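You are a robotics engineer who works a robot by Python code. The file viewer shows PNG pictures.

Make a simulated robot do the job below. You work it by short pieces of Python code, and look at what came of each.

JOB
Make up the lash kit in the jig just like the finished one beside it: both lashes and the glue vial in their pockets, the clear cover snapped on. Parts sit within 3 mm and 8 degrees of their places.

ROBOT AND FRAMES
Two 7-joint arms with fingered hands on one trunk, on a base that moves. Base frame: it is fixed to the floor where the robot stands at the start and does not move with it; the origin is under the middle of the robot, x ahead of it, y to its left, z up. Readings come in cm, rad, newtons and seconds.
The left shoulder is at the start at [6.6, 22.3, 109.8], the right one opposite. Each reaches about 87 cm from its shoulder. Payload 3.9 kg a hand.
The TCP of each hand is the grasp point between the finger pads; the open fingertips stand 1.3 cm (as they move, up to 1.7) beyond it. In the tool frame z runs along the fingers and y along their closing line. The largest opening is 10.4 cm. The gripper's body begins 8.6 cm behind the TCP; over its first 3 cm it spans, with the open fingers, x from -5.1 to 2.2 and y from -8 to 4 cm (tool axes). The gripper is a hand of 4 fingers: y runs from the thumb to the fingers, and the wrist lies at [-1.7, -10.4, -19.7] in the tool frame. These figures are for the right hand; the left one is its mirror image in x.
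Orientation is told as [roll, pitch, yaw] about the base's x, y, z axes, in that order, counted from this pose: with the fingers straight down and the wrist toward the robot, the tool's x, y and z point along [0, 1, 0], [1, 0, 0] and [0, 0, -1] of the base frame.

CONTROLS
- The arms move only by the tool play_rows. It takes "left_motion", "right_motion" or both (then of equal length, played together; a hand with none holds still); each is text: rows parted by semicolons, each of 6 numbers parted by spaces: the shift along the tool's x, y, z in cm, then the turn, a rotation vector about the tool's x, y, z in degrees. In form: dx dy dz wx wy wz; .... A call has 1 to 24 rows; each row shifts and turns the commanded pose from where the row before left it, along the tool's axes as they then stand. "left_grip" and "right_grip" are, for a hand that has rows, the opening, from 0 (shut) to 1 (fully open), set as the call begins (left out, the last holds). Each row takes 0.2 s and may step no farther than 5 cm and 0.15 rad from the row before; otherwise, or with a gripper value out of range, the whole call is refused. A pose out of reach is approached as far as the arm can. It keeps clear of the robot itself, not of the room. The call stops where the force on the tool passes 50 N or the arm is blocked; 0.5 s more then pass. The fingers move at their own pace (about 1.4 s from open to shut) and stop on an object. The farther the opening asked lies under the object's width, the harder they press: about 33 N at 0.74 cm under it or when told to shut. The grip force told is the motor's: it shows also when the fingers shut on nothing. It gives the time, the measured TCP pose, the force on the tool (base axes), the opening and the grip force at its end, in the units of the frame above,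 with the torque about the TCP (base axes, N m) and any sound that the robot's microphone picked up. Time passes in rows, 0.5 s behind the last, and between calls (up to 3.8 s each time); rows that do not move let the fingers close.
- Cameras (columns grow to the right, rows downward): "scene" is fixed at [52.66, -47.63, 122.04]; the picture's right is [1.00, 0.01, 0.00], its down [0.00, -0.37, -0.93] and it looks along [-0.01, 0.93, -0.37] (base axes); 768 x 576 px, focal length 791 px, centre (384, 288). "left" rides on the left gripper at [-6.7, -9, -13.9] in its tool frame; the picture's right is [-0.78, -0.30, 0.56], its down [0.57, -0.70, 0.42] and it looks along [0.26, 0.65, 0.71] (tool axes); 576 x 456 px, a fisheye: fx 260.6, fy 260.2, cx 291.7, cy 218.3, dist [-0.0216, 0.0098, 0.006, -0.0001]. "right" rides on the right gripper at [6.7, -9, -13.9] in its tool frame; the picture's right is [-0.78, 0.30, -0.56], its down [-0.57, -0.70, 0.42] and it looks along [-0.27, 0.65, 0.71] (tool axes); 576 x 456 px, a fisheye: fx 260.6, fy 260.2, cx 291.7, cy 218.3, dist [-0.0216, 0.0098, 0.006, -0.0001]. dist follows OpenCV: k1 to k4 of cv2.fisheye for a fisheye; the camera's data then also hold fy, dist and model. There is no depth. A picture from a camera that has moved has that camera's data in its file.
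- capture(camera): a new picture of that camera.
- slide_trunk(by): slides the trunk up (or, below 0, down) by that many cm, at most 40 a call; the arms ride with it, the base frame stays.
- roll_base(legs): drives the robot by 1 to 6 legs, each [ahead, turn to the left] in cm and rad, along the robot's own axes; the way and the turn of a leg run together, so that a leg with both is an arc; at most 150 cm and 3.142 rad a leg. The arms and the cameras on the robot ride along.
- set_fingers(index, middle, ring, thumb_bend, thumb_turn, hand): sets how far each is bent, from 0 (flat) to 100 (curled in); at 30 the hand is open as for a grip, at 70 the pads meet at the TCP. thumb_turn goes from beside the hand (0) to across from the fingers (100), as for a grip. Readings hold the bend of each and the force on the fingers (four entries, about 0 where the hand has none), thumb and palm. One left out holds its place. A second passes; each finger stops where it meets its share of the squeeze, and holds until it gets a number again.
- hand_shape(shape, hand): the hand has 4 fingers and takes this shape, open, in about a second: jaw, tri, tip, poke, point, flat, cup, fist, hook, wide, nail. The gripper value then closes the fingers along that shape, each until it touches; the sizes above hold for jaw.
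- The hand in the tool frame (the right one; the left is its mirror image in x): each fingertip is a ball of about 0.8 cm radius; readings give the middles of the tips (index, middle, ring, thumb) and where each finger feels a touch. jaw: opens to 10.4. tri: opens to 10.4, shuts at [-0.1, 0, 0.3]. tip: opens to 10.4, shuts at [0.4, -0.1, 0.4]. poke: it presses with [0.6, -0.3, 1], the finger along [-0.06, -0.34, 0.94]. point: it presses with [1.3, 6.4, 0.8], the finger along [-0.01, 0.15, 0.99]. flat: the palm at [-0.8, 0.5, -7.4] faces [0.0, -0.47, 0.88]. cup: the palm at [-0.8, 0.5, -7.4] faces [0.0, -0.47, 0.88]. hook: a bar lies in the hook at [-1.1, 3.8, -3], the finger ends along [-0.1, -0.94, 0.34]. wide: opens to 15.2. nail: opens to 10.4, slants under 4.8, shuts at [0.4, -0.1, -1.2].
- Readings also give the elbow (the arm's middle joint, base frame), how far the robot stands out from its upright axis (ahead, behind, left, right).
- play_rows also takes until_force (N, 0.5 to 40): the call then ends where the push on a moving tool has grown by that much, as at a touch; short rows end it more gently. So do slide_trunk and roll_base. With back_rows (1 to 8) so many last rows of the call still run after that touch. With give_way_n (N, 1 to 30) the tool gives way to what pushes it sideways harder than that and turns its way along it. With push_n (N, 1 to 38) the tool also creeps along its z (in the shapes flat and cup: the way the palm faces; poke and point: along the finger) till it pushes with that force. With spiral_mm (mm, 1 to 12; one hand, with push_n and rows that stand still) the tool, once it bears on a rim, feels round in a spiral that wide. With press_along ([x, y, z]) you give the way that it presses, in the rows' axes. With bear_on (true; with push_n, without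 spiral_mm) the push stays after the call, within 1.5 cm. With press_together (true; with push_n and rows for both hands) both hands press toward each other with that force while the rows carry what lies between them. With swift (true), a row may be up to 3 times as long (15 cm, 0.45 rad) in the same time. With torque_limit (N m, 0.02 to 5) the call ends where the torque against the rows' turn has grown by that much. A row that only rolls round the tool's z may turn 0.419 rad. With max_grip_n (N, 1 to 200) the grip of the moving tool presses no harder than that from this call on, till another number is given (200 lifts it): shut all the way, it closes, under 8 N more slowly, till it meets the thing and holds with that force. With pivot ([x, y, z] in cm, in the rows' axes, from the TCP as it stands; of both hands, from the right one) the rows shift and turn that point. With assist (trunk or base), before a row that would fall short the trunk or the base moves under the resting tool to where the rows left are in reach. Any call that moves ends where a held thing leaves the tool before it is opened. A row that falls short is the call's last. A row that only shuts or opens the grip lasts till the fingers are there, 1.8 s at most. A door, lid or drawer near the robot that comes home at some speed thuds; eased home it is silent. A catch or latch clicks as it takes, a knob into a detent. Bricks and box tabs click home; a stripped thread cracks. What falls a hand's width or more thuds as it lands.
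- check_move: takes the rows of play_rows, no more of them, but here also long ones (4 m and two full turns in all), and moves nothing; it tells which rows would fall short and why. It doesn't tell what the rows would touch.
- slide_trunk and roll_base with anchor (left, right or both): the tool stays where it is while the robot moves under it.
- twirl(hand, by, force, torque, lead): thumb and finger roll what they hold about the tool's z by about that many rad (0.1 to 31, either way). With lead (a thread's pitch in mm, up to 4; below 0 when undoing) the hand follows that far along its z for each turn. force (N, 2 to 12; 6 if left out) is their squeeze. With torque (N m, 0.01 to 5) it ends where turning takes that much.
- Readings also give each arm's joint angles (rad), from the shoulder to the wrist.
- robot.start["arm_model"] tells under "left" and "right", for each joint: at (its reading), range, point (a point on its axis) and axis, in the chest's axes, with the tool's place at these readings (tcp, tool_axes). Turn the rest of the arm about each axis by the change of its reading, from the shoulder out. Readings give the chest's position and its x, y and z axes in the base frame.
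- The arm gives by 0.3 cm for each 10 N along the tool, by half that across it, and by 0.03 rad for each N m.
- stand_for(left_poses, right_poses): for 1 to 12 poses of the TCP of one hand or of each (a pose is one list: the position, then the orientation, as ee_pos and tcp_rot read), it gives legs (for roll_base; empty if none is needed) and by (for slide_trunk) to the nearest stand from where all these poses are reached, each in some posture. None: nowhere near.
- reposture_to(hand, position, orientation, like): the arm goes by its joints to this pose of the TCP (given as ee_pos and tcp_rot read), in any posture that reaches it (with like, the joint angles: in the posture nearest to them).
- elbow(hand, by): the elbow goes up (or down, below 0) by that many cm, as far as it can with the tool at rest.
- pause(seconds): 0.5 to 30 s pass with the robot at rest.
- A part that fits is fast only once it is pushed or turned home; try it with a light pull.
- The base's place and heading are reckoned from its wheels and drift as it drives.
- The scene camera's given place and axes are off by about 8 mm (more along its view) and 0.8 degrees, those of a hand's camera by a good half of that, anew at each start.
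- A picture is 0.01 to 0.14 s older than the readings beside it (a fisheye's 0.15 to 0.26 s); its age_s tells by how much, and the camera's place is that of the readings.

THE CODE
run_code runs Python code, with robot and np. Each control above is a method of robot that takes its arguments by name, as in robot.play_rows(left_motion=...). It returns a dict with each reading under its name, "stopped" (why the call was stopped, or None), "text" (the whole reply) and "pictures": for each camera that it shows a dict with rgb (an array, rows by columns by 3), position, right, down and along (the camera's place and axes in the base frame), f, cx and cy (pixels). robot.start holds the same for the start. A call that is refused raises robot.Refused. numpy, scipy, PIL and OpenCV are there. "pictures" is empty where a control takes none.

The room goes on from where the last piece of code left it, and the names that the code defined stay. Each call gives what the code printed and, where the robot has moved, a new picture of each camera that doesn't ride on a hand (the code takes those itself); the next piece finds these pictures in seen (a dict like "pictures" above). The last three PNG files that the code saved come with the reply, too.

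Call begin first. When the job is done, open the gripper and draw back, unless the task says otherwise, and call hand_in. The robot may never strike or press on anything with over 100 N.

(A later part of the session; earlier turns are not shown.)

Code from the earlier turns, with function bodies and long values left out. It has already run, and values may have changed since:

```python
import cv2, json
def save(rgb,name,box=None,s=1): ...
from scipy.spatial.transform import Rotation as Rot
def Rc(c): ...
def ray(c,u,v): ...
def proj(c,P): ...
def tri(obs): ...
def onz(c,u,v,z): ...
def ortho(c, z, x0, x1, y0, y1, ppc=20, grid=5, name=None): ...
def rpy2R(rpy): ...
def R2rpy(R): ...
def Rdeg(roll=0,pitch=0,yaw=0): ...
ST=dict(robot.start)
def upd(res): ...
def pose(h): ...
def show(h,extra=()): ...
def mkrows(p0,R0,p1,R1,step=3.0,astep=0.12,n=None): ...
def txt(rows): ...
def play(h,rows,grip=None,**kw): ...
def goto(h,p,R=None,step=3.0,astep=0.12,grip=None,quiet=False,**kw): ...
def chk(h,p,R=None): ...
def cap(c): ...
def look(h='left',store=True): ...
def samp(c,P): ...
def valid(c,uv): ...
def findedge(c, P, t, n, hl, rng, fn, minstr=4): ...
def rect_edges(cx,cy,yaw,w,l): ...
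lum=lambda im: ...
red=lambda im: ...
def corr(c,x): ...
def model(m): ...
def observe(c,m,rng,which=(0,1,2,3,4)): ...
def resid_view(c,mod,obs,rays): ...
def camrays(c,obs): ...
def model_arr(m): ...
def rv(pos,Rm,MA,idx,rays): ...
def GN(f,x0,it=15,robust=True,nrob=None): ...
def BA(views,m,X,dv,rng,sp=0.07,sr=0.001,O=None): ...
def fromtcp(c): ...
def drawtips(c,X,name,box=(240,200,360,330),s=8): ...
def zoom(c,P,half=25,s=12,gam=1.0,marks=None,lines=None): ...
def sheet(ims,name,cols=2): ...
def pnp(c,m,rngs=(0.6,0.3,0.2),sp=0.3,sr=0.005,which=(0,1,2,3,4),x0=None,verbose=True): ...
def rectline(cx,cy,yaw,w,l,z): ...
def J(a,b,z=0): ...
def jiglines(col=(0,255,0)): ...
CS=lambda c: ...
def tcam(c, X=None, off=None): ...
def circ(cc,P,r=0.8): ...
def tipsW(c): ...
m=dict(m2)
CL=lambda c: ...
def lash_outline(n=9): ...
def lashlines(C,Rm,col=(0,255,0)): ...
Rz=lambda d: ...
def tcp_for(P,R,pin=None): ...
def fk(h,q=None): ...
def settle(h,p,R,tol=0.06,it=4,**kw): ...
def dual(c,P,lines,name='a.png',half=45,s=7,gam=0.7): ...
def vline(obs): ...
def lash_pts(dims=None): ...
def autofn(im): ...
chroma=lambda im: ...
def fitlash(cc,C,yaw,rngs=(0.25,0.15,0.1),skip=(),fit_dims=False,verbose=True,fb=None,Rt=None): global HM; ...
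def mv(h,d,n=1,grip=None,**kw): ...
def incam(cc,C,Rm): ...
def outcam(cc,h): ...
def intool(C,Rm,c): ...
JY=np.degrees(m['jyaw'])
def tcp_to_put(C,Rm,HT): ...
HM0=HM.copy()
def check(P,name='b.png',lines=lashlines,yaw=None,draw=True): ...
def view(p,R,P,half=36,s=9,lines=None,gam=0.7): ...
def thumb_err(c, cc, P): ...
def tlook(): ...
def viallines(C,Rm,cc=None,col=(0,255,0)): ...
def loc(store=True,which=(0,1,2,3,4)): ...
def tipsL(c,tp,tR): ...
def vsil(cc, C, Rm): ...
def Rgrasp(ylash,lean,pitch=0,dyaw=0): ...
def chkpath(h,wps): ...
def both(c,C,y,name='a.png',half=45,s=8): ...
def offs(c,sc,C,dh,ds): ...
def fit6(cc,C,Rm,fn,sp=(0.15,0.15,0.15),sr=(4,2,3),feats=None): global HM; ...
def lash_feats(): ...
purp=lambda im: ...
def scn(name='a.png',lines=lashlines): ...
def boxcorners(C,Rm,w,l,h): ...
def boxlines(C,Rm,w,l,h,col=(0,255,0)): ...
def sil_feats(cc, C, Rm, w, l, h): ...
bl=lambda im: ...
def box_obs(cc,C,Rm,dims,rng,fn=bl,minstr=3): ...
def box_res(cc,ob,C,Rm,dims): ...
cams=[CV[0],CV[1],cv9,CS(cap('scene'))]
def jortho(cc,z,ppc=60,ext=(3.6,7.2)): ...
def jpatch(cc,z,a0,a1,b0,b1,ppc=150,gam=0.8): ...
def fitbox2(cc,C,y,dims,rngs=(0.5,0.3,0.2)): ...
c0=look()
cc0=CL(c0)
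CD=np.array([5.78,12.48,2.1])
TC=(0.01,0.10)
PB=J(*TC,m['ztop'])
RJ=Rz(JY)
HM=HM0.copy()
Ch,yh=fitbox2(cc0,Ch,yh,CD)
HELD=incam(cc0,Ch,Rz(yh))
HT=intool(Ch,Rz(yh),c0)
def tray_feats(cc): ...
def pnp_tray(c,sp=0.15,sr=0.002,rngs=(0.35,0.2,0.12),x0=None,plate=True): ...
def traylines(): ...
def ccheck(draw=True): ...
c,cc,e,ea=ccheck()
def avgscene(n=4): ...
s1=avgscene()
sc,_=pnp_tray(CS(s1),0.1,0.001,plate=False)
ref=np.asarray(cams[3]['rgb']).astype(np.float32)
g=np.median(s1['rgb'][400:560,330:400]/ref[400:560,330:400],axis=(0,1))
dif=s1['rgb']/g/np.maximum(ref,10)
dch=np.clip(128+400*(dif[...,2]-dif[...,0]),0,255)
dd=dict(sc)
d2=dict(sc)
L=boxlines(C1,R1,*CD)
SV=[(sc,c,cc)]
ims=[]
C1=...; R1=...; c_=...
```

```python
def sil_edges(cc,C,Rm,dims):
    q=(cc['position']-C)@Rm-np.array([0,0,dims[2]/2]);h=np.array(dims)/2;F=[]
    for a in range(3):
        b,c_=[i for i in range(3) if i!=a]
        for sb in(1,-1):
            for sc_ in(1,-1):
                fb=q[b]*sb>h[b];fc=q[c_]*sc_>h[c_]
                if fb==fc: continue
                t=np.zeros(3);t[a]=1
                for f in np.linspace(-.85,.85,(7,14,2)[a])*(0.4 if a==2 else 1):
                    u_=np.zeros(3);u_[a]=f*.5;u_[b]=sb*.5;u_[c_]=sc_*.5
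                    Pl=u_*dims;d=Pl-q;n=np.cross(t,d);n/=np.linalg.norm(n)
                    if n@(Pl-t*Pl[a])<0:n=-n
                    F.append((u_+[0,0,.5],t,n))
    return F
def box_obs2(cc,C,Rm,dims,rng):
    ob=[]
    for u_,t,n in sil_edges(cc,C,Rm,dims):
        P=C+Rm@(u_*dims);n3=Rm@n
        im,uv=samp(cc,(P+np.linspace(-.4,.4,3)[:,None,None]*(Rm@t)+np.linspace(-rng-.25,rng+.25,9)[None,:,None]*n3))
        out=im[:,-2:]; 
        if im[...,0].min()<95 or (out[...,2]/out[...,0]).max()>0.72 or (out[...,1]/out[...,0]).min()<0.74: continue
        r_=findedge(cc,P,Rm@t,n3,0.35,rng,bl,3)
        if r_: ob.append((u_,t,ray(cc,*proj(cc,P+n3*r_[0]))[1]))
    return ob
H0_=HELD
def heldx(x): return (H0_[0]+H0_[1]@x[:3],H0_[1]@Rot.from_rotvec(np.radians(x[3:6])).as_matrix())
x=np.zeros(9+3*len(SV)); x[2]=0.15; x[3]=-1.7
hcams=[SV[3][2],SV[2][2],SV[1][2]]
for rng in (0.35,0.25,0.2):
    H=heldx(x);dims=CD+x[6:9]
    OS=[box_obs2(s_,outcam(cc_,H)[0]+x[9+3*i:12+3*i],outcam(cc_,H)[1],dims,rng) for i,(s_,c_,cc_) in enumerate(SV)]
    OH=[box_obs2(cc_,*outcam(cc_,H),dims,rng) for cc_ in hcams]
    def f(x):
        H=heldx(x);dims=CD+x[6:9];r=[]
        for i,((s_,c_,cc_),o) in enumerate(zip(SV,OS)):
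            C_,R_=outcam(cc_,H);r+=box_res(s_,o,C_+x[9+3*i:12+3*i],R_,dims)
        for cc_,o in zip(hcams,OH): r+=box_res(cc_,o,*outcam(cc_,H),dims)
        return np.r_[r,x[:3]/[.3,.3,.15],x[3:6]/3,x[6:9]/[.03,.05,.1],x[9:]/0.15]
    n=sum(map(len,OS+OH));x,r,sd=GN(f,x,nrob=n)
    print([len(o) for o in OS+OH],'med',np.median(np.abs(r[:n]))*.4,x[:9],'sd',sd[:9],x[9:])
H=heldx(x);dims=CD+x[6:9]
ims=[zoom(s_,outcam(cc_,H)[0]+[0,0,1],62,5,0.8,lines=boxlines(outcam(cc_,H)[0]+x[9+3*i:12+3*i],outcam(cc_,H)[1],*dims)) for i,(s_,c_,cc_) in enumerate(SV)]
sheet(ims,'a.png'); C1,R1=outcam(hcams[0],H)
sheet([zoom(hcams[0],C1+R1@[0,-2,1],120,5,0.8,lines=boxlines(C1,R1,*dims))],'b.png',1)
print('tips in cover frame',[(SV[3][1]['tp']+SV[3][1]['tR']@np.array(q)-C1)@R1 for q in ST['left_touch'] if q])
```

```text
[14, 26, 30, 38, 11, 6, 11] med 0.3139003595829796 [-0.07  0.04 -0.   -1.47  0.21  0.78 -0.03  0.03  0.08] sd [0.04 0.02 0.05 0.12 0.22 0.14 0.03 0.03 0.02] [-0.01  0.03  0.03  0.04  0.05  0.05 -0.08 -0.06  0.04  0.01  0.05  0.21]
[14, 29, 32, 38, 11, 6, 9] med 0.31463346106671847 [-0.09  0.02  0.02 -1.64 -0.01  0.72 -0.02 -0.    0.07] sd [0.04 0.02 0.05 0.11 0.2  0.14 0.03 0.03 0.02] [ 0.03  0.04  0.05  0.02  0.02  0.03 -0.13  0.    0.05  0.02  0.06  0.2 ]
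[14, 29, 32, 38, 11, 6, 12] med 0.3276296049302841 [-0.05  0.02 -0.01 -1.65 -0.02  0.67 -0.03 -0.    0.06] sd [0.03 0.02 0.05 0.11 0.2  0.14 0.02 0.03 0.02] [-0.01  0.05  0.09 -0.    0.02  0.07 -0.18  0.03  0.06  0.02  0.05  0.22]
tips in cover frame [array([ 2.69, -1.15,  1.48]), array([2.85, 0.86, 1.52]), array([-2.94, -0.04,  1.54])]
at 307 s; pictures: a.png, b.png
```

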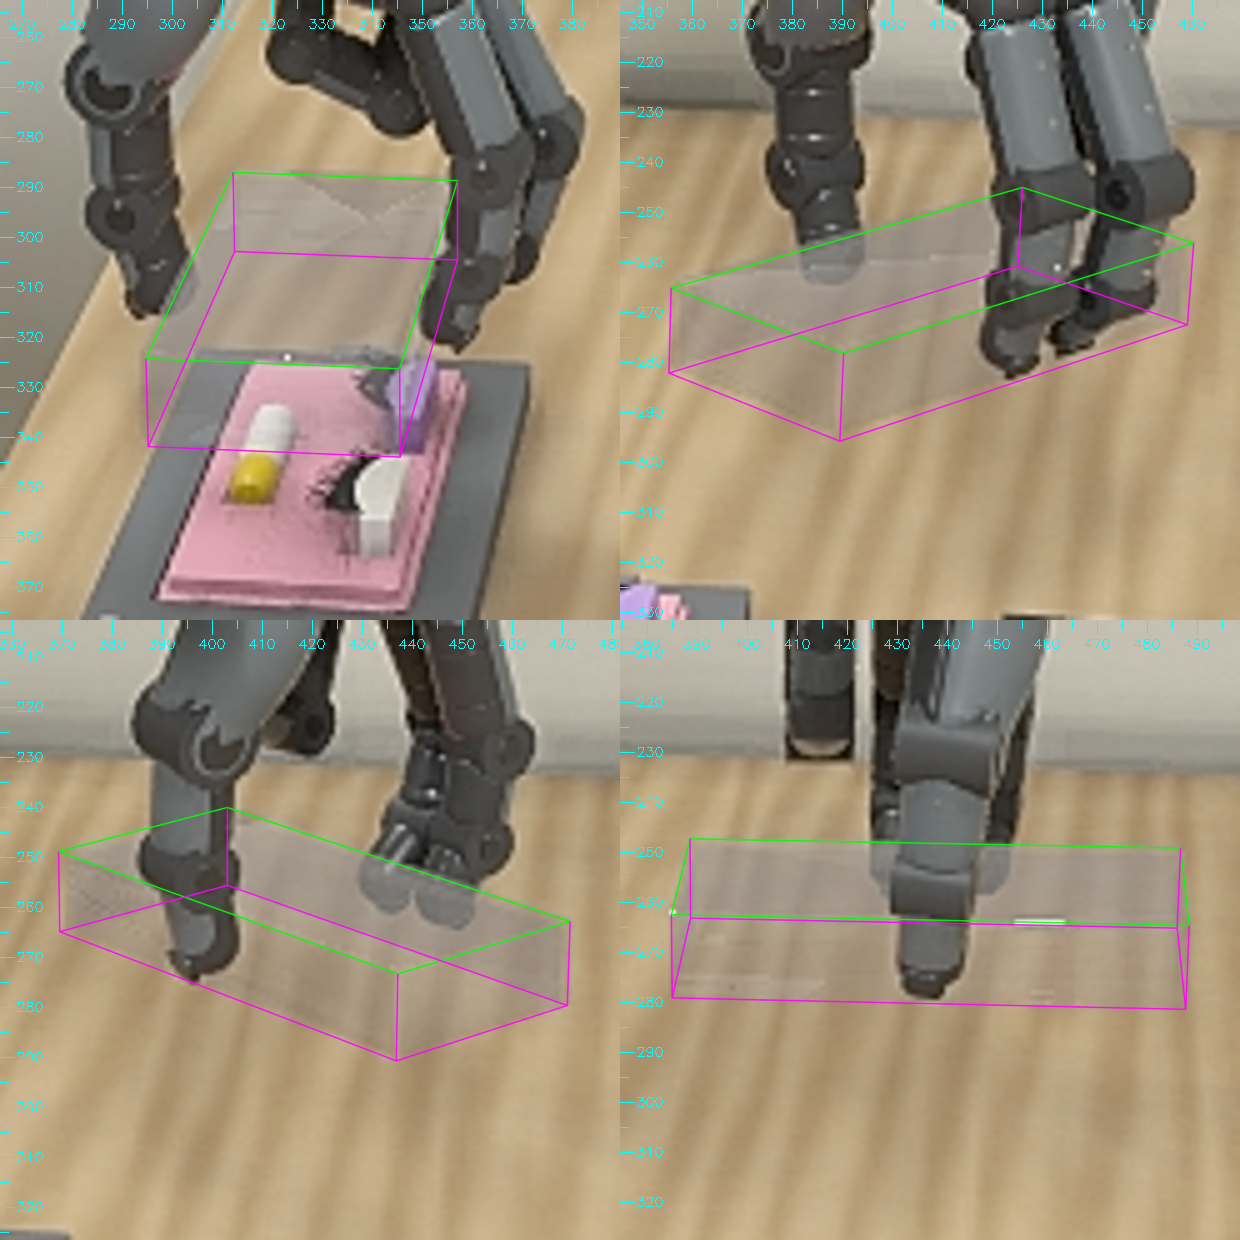

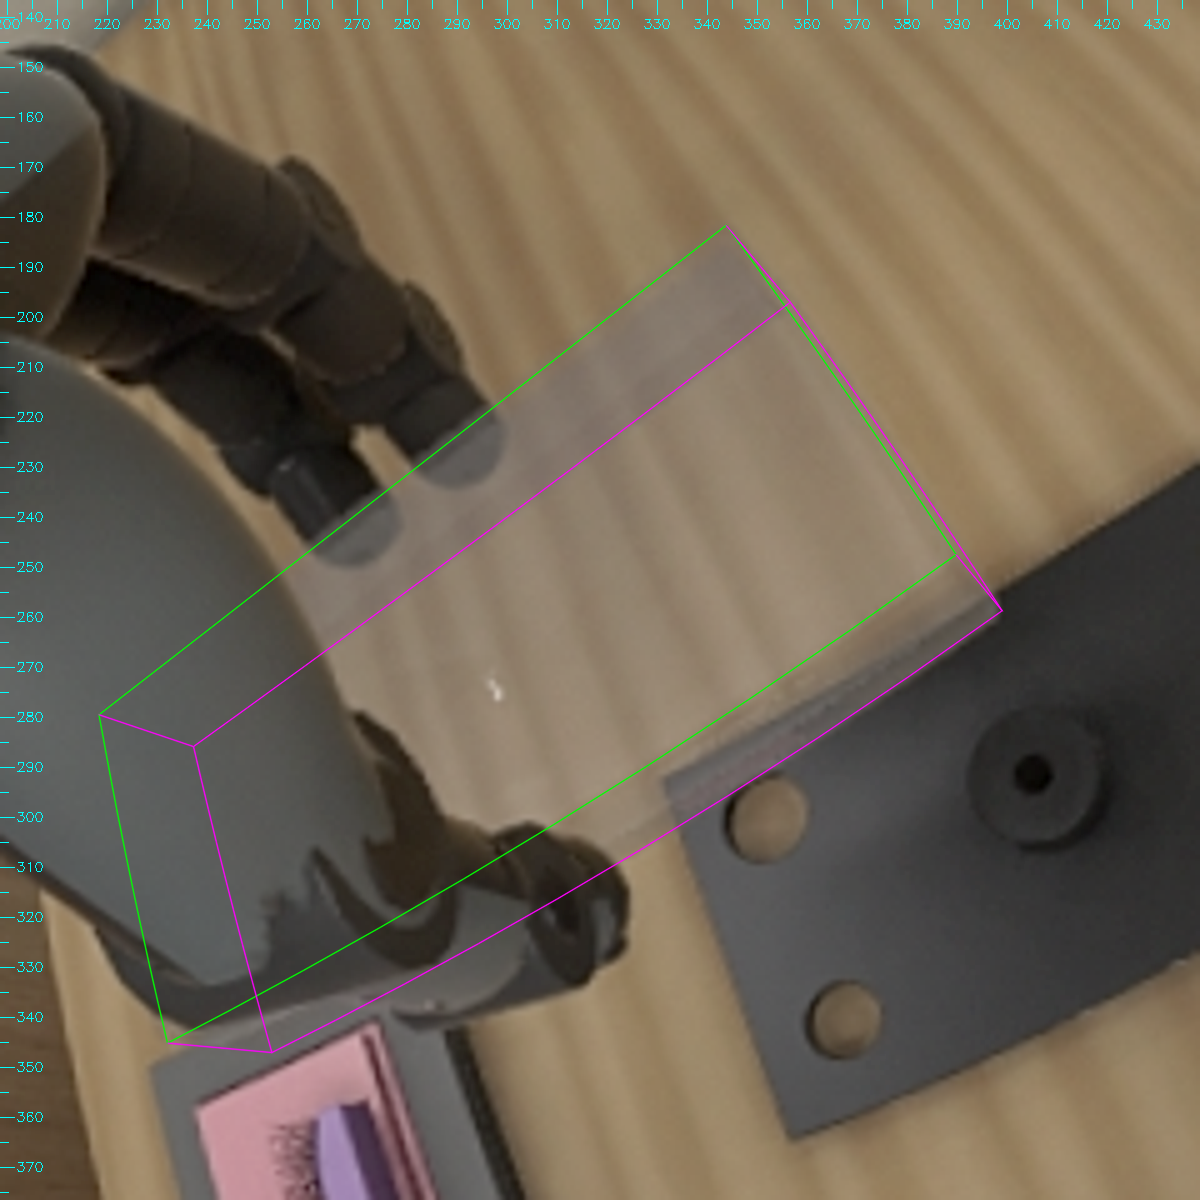

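```python
def f2(x):
    r=f(x);n=sum(map(len,OS+OH));H=heldx(x);dims=CD+x[6:9];C_,R_=outcam(hcams[0],H)
    r[n+2]*=0.3; r[n+9:]*=1.5
    return np.r_[r,(proj(hcams[0],C_+R_@[-dims[0]/2,dims[1]/2,0])-[251.2,346])/0.8]
x,r,sd=GN(f2,x,nrob=n); print(x[:9],sd[:9],x[9:],r[-2:])
HELD=heldx(x); CD=CD+x[6:9]
c_=SV[3][1]; HT=intool(*outcam(CL(c_),HELD),c_); print(HT[0])
p,R=tcp_to_put(PB+[0,0,7],RJ,HT)
goto('left',(55,44,89),Rdeg(0,0,35),step=1.5,astep=0.09)
goto('left',p,R,step=1.5,astep=0.09); show('left',['finger forces','elbow','joint angles'])
if ST['left_elbow'][2]<110: upd(robot.elbow(hand='left',by=4)); show('left',['elbow','joint angles'])
p,R=tcp_to_put(PB+[0,0,2.0],RJ,HT); goto('left',p,R,step=0.8)
c,cc,e,ea=ccheck(False)
def cadj(e,ea,z,gain=1.0,n=2,**kw):
    tp,tR=pose('left'); Cc_=tp+tR@HT[0]; Q=Rot.from_rotvec(-gain*np.radians(RJ@ea)).as_matrix()
    p2=Cc_+Q@(tp-Cc_)+RJ@[-gain*e[0],-gain*e[1],z-e[2]]
    return play('left',mkrows(tp,tR,p2,Q@tR,n=n),**kw)
cadj(e,ea,1.5); c,cc,e,ea=ccheck()
```

```text
[-0.06  0.03  0.04 -1.6   0.02  0.54 -0.04  0.01  0.06] [0.03 0.02 0.04 0.11 0.2  0.13 0.02 0.03 0.02] [-0.01  0.02  0.04  0.01  0.    0.02 -0.15  0.01  0.02  0.02  0.04  0.17] [1.03 1.12]
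[ 0.11 -0.12  1.86]
left t 309.5 pos [55.04, 43.92, 89.17] rot [-0.1 -0.2 34.8] F [-0.3, 0.6, -0.2] w 5.18 gf 8.1 stop None
left t 311.6 pos [44.99, 38.2, 88.38] rot [ 1.2  0.  -4.8] F [-0.2, 0.0, -0.5] w 5.18 gf 7.7 stop None
left t 311.6 pos [44.99, 38.2, 88.38] rot [ 1.2  0.  -4.8] F [-0.2, 0.0, -0.5] w 5.18 gf 7.7 stop None
    finger forces [3.3, 4.4, 0.0, 0.0, 7.8, 0.0]
    elbow [0.71, 51.02, 107.83]
    joint angles [-0.653, 1.419, 0.48, 2.381, 1.068, -0.965, 0.578]
left t 312.5 pos [44.87, 38.18, 88.27] rot [ 1.1  0.1 -4.8] F [0.4, -0.3, -0.2] w 5.18 gf 7.9 stop None
    elbow [0.81, 51.12, 111.67]
    joint angles [-0.817, 1.524, 0.586, 2.372, 1.086, -0.857, 0.641]
left t 314.2 pos [45.1, 38.32, 83.01] rot [ 1.7  0.1 -4.6] F [0.3, 0.4, -0.1] w 5.18 gf 8.1 stop None
tray pnp n 16 6 med 0.01 [0.04 0.07 0.03] [0.05 0.02 0.06]
cover - tray [0.07 0.16 1.69] ang [0.13 0.1  0.26] | tcp [45.08 38.32 83.01] ff [3.3, 4.3, 0.1, 0.0, 7.8, 0.0] mF [-0.04, -0.5, -0.43]
tray pnp n 15 6 med 0.01 [0.12 0.02 0.14] [0.03 0.05 0.05]
cover - tray [-0.04  0.05  1.58] ang [ 0.05  0.07 -0.25] | tcp [44.89 38.29 83.  ] ff [3.2, 4.2, 0.0, 0.0, 7.7, 0.0] mF [0.01, -0.22, 0.03]
tray pnp n 13 0 med 0.13 [-0.04 -0.07  0.05] [-0.   -0.02  0.01]
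at 316 s; pictures: scene, a.png, b.png, c.png
```

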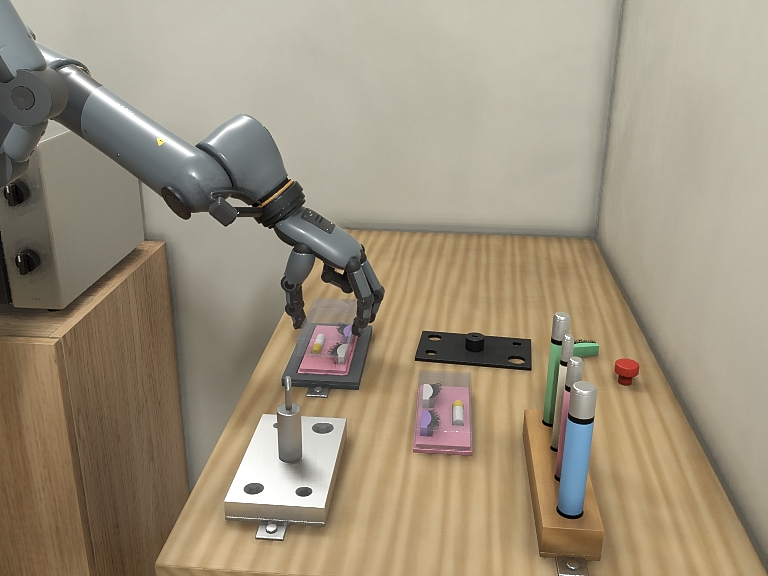

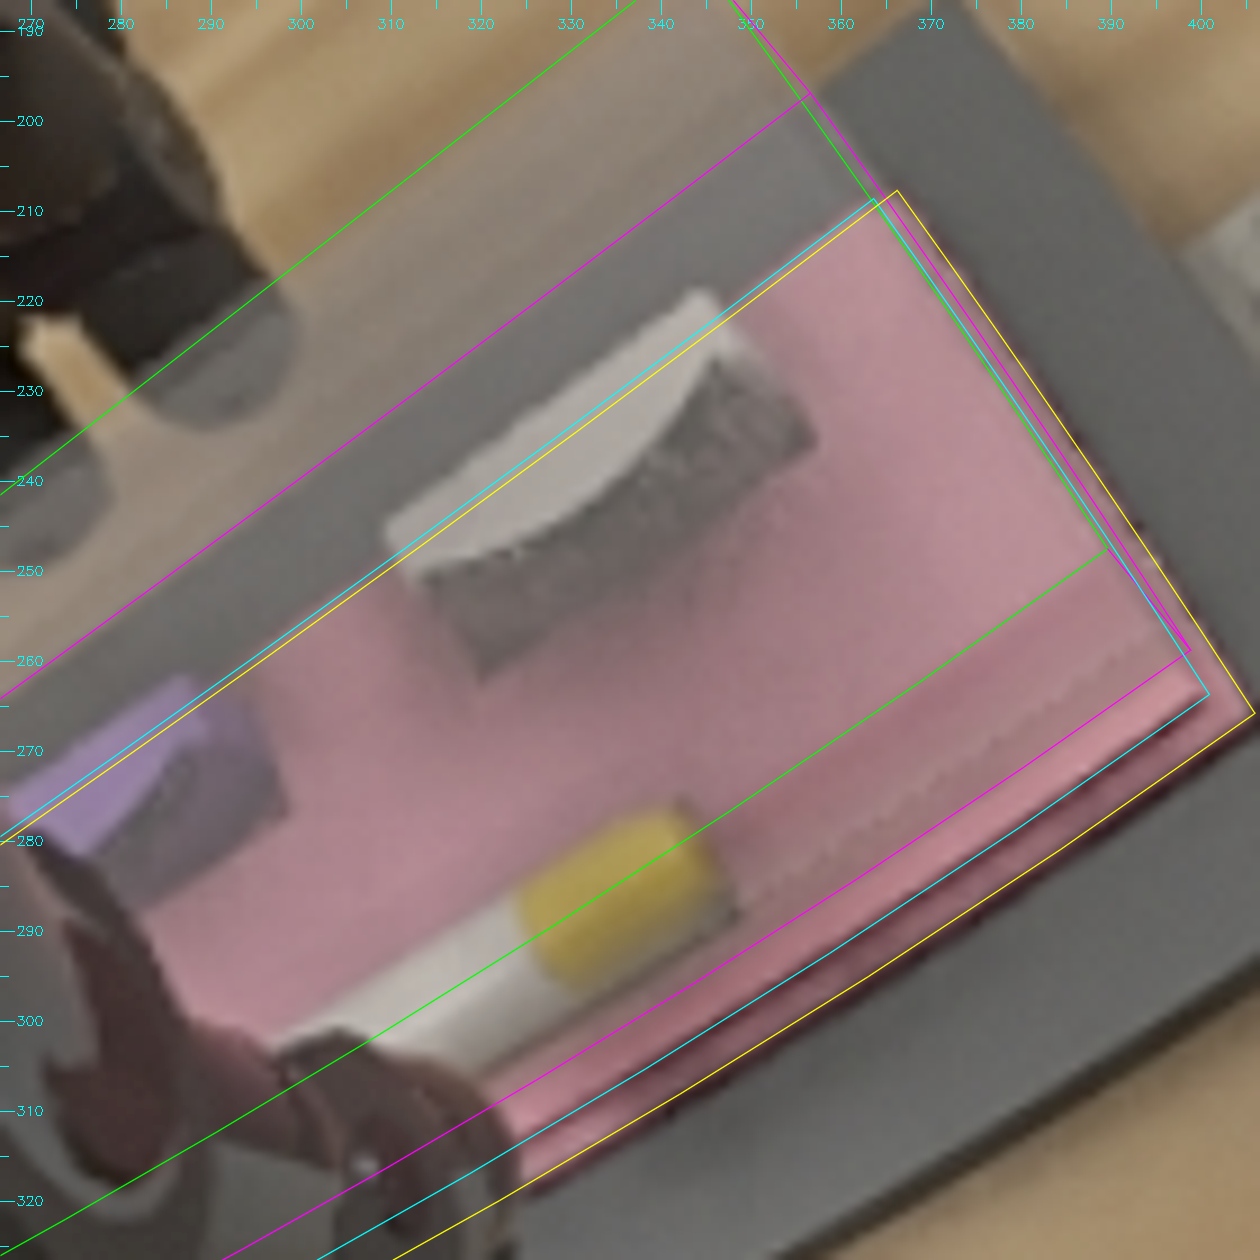

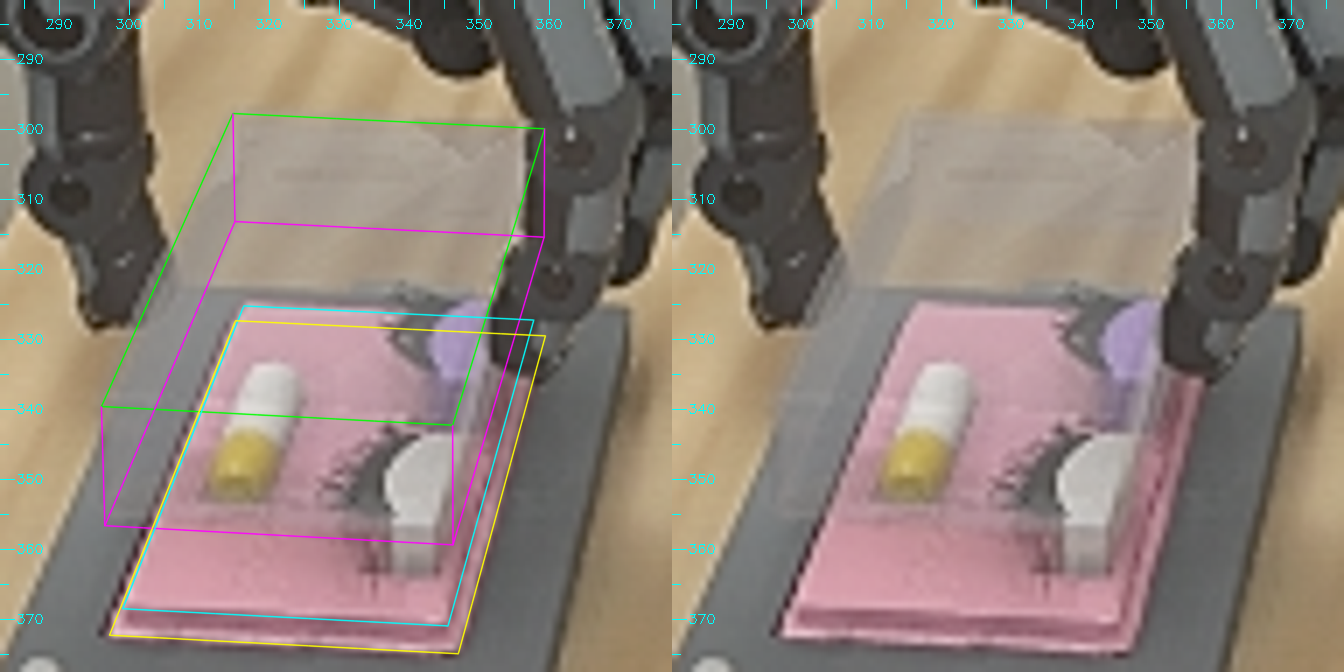

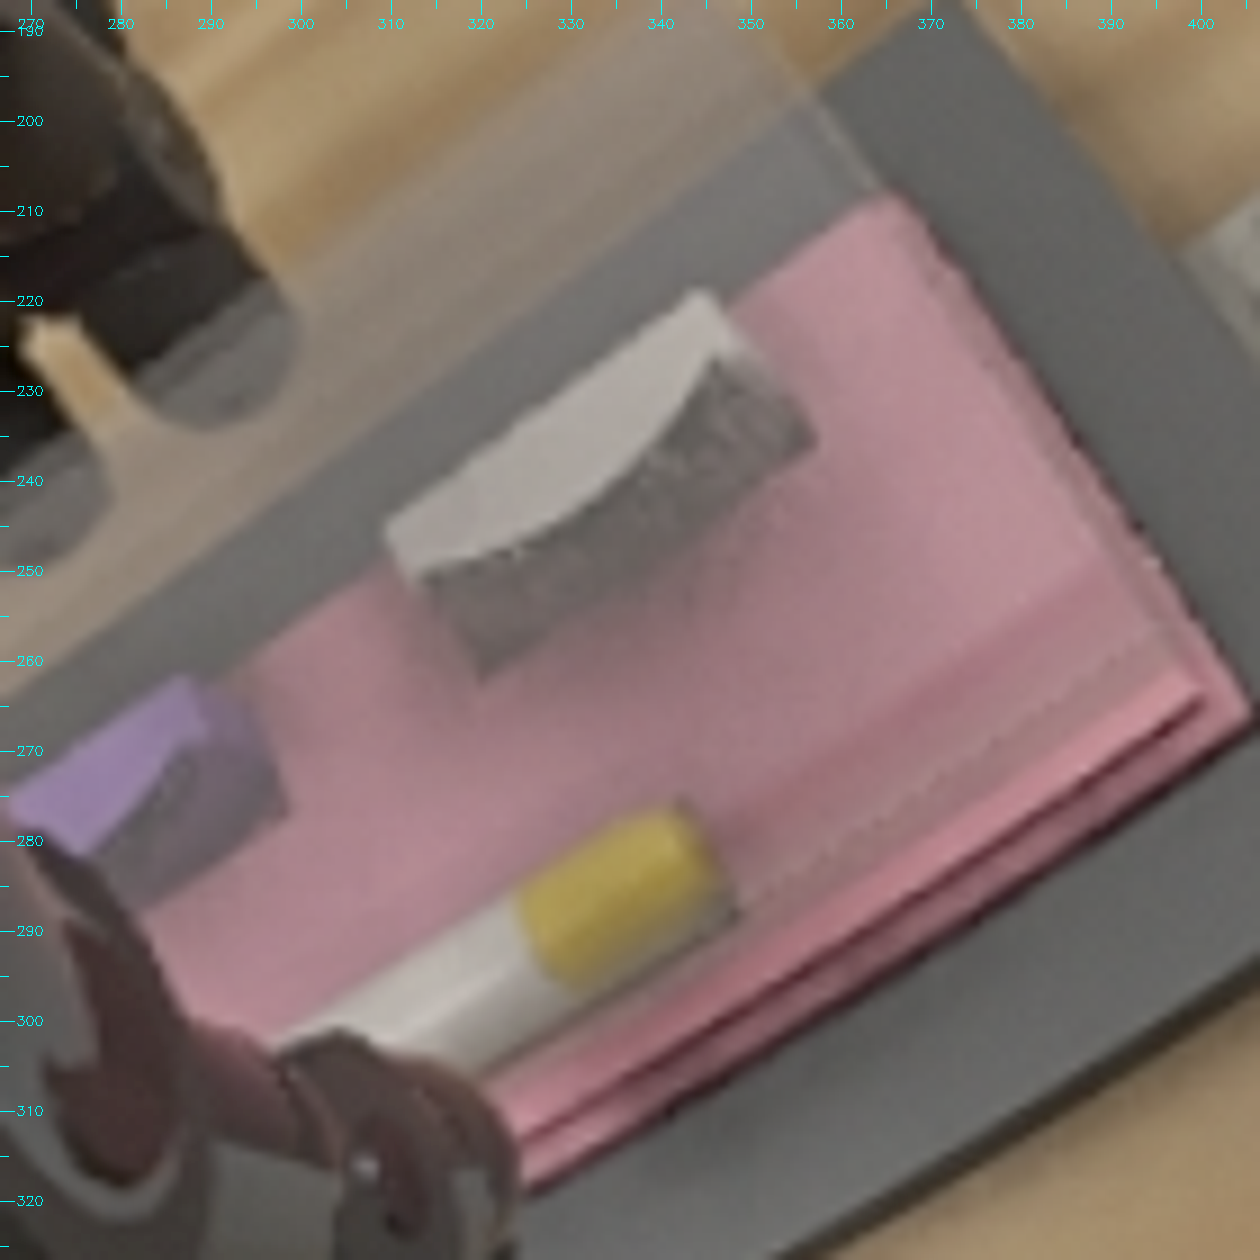

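```python
cadj(e,ea,0.8,0.5,4,until_force=2.5); c,cc,e,ea=ccheck(False)
cadj(e,ea,0.25,0.5,4,until_force=2.5); c,cc,e,ea=ccheck(False)
for k in range(3):
    if max(abs(e[0]-0.02),abs(e[1]))<0.035 and abs(ea[2])<0.15: break
    cadj(e-[0.02,0,0],ea,e[2],0.55,1); c,cc,e,ea=ccheck(False)
c,cc,e,ea=ccheck()
```

```text
tray pnp n 15 6 med 0.00 [ 0.05  0.14 -0.03] [0.01 0.01 0.02]
cover - tray [-0.06 -0.05  0.69] ang [ 0.07  0.05 -0.2 ] | tcp [45.03 38.09 82.  ] ff [3.3, 4.2, 0.0, 0.0, 7.7, 0.1] mF [-0.17, -0.09, -0.4]
tray pnp n 14 6 med 0.06 [0.06 0.16 0.06] [0.01 0.03 0.04]
cover - tray [-0.05 -0.06  0.38] ang [ 0.18  0.07 -0.22] | tcp [44.99 38.06 81.78] ff [3.3, 4.3, 0.0, 0.1, 7.6, 0.0] mF [0.0, -0.06, -0.1]
tray pnp n 14 7 med 0.01 [-0.11  0.04  0.1 ] [ 0.05 -0.02  0.05]
cover - tray [-0.02 -0.02  0.39] ang [ 0.15 -0.21  0.11] | tcp [44.84 38.03 81.66] ff [3.4, 4.3, 0.0, 0.0, 7.7, 0.0] mF [0.21, -0.25, 0.25]
tray pnp n 14 7 med 0.01 [-0.11  0.06  0.1 ] [ 0.04 -0.02  0.05]
cover - tray [-0.02 -0.02  0.38] ang [ 0.15 -0.22  0.12] | tcp [44.85 38.02 81.65] ff [3.3, 4.4, 0.0, 0.0, 7.7, 0.0] mF [-0.2, -0.03, 0.0]
tray pnp n 14 7 med 0.01 [-0.11  0.06  0.11] [ 0.05 -0.03  0.05]
cover - tray [-0.02 -0.02  0.37] ang [ 0.15 -0.22  0.12] | tcp [44.84 38.02 81.65] ff [3.3, 4.4, 0.0, 0.0, 7.7, 0.1] mF [0.03, 0.18, 0.02]
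tray pnp n 14 7 med 0.01 [-0.11  0.06  0.09] [ 0.04 -0.02  0.05]
cover - tray [-0.03 -0.02  0.39] ang [ 0.15 -0.21  0.12] | tcp [44.85 38.02 81.65] ff [3.3, 4.4, 0.0, 0.1, 7.7, 0.0] mF [0.07, -0.07, -0.53]
tray pnp n 13 0 med 0.13 [-0.03 -0.07  0.05] [-0.   -0.02  0.  ]
at 322 s; pictures: scene, a.png, b.png, c.png
```

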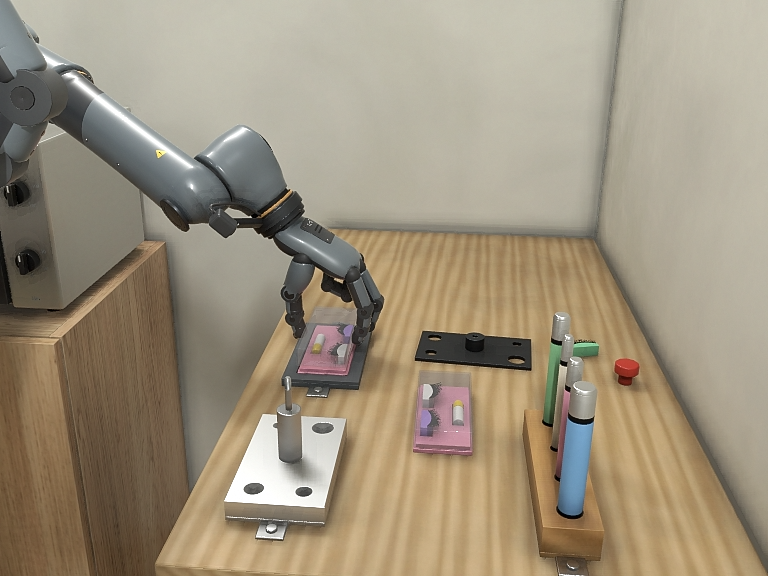

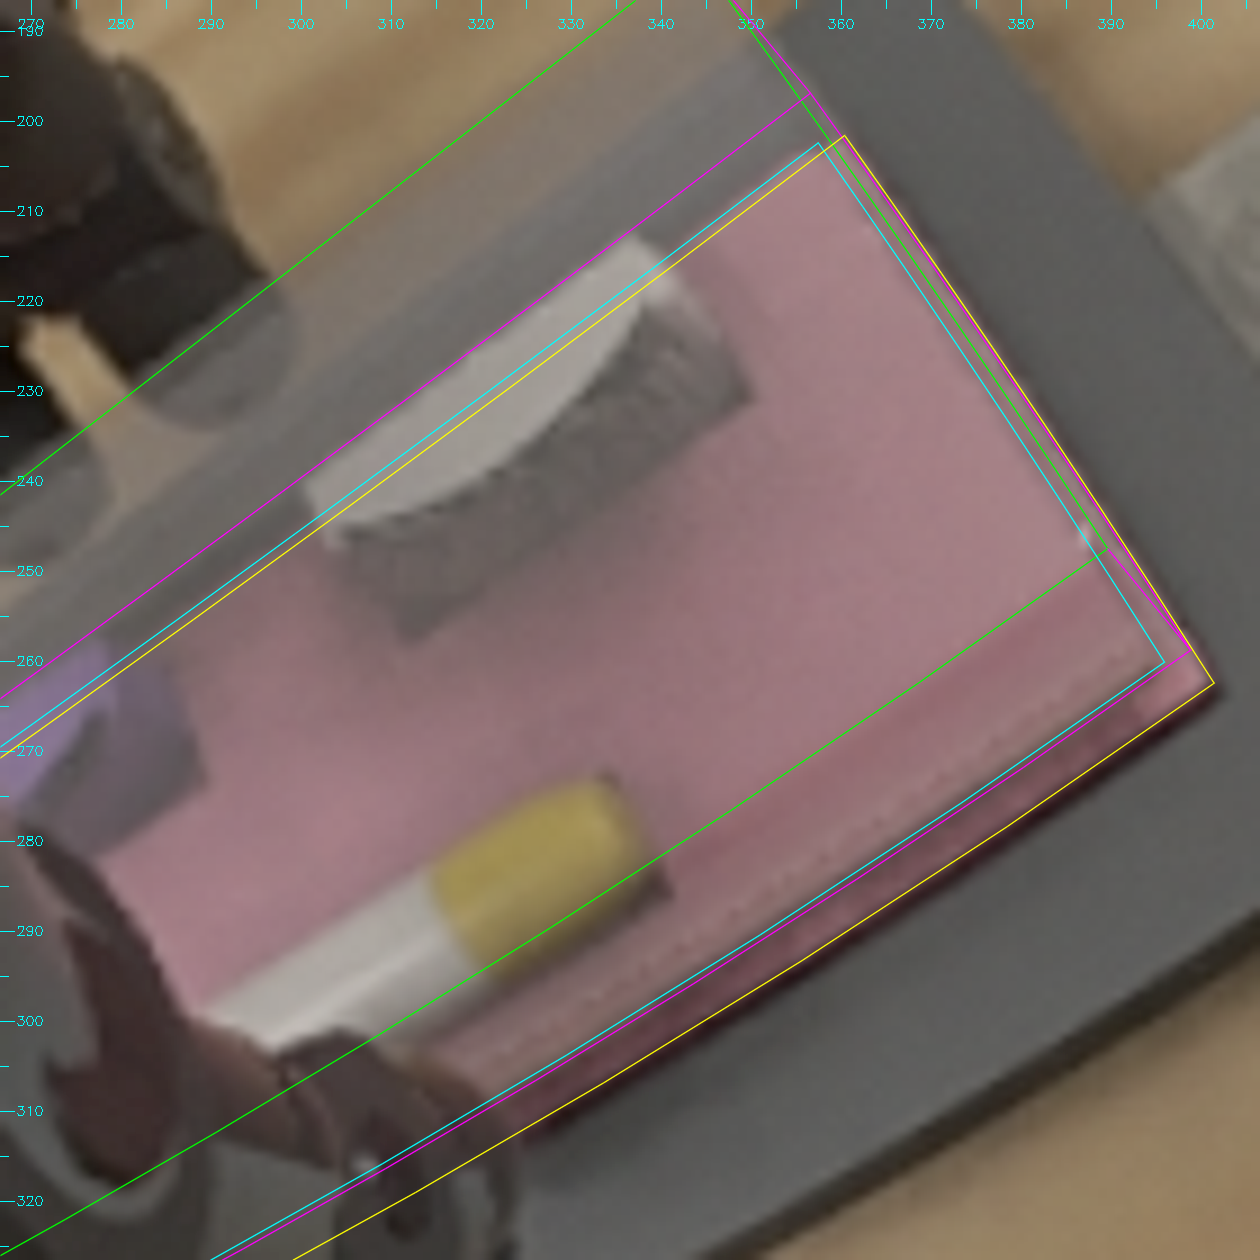

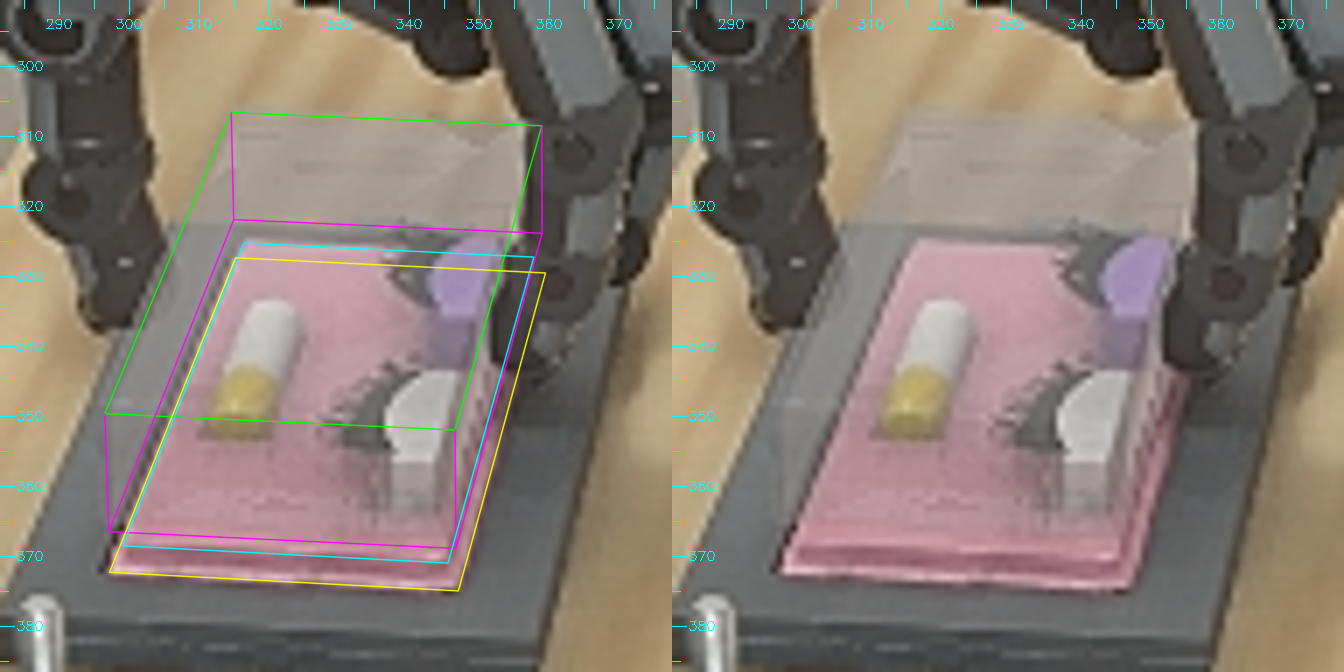

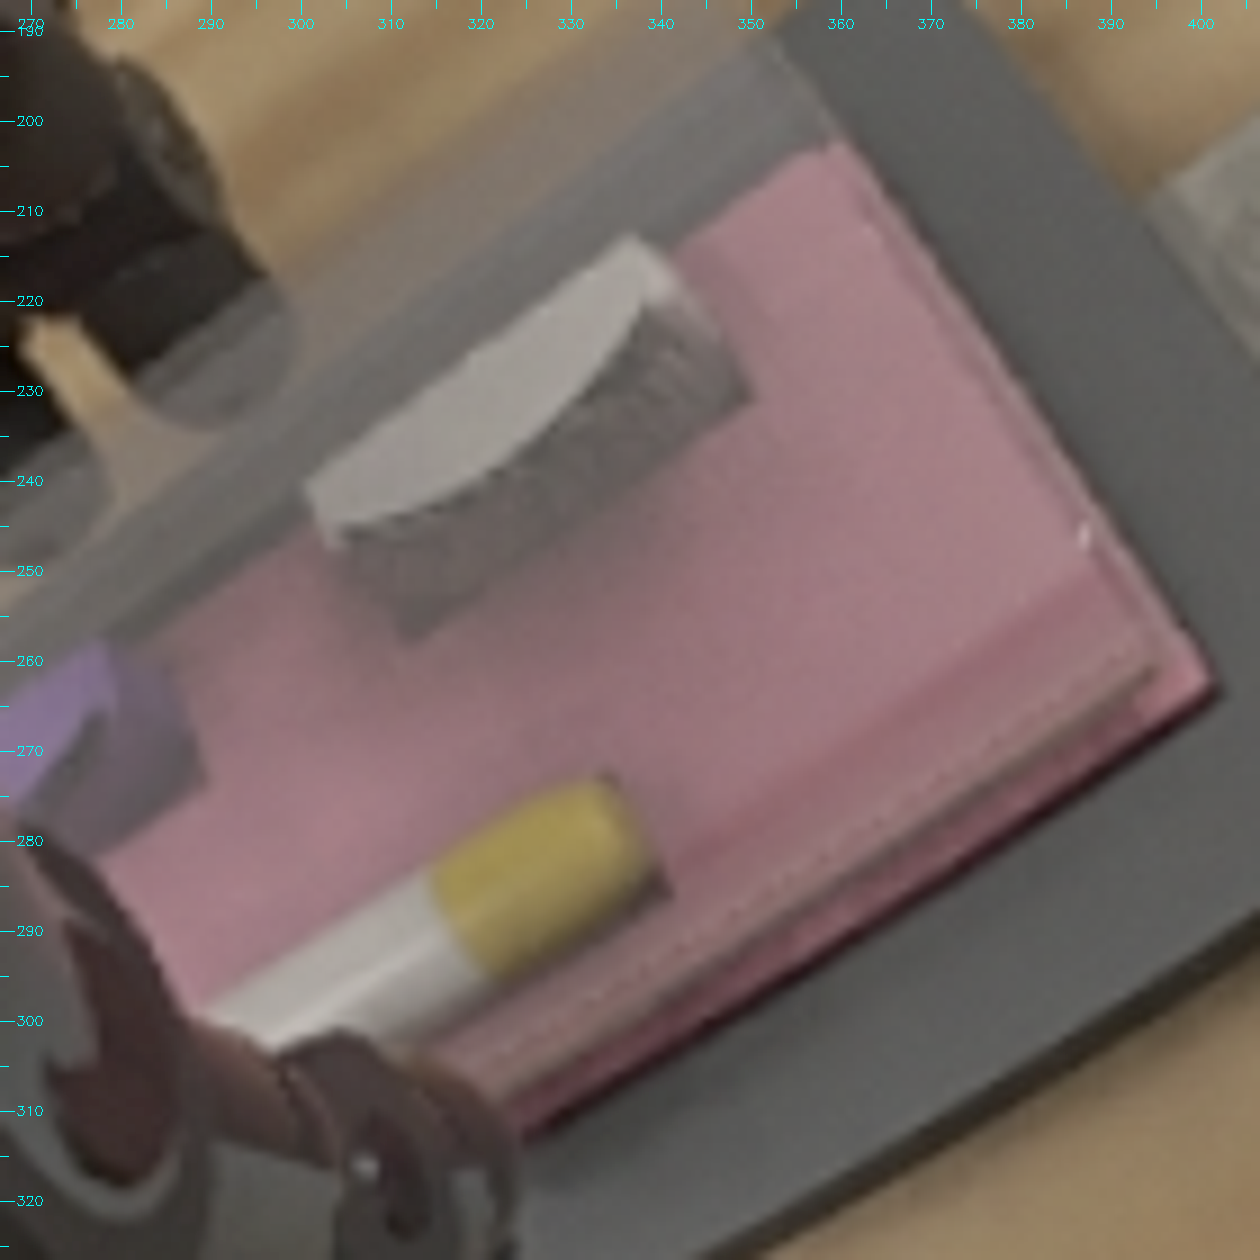

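```python
def sounds(res): print([l for l in res['text'].split('\n') if any(w in l.lower() for w in('sound','click','thud','heard','microphone'))],{k:v for k,v in res.items() if 'sound' in k})
res=mv('left',(0,0,-1.0),16,until_force=3.0); sounds(res); show('left',['wrist_torque','touch'])
c,cc,e,ea=ccheck(); show('left',['wrist_torque'])
```

```text
['heard: snap'] {}
left t 326.4 pos [45.07, 38.19, 80.88] rot [ 1.7 -0.2 -4.8] F [-0.8, 0.9, 1.3] w 5.19 gf 8.4 stop stopped in row 16 (left hand): the force on the tool changed by as much as was asked; the commanded pose now lies on the row's line, as far along as the tool got
    wrist_torque [-0.04, 0.04, -0.02]
    touch [[-1.04, 2.74, 0.37], [1.12, 2.65, 0.33], None, [-0.04, -3.17, 0.34]]
tray pnp n 14 7 med 0.01 [0.06 0.08 0.07] [0.03 0.02 0.05]
cover - tray [ 0.1   0.03 -0.47] ang [ 0.12 -0.18  0.1 ] | tcp [45.08 38.19 80.89] ff [2.5, 4.7, 0.0, 0.0, 8.2, 0.0] mF [-0.83, 0.51, 0.95]
tray pnp n 15 0 med 0.12 [-0.03 -0.08  0.06] [-0.01 -0.02  0.01]
left t 326.9 pos [45.08, 38.19, 80.89] rot [ 1.7 -0.2 -4.8] F [-0.9, 1.1, 0.9] w 5.19 gf 8.4 stop None
    wrist_torque [-0.02, 0.04, 0.0]
at 327 s; pictures: scene, a.png, b.png, c.png
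```

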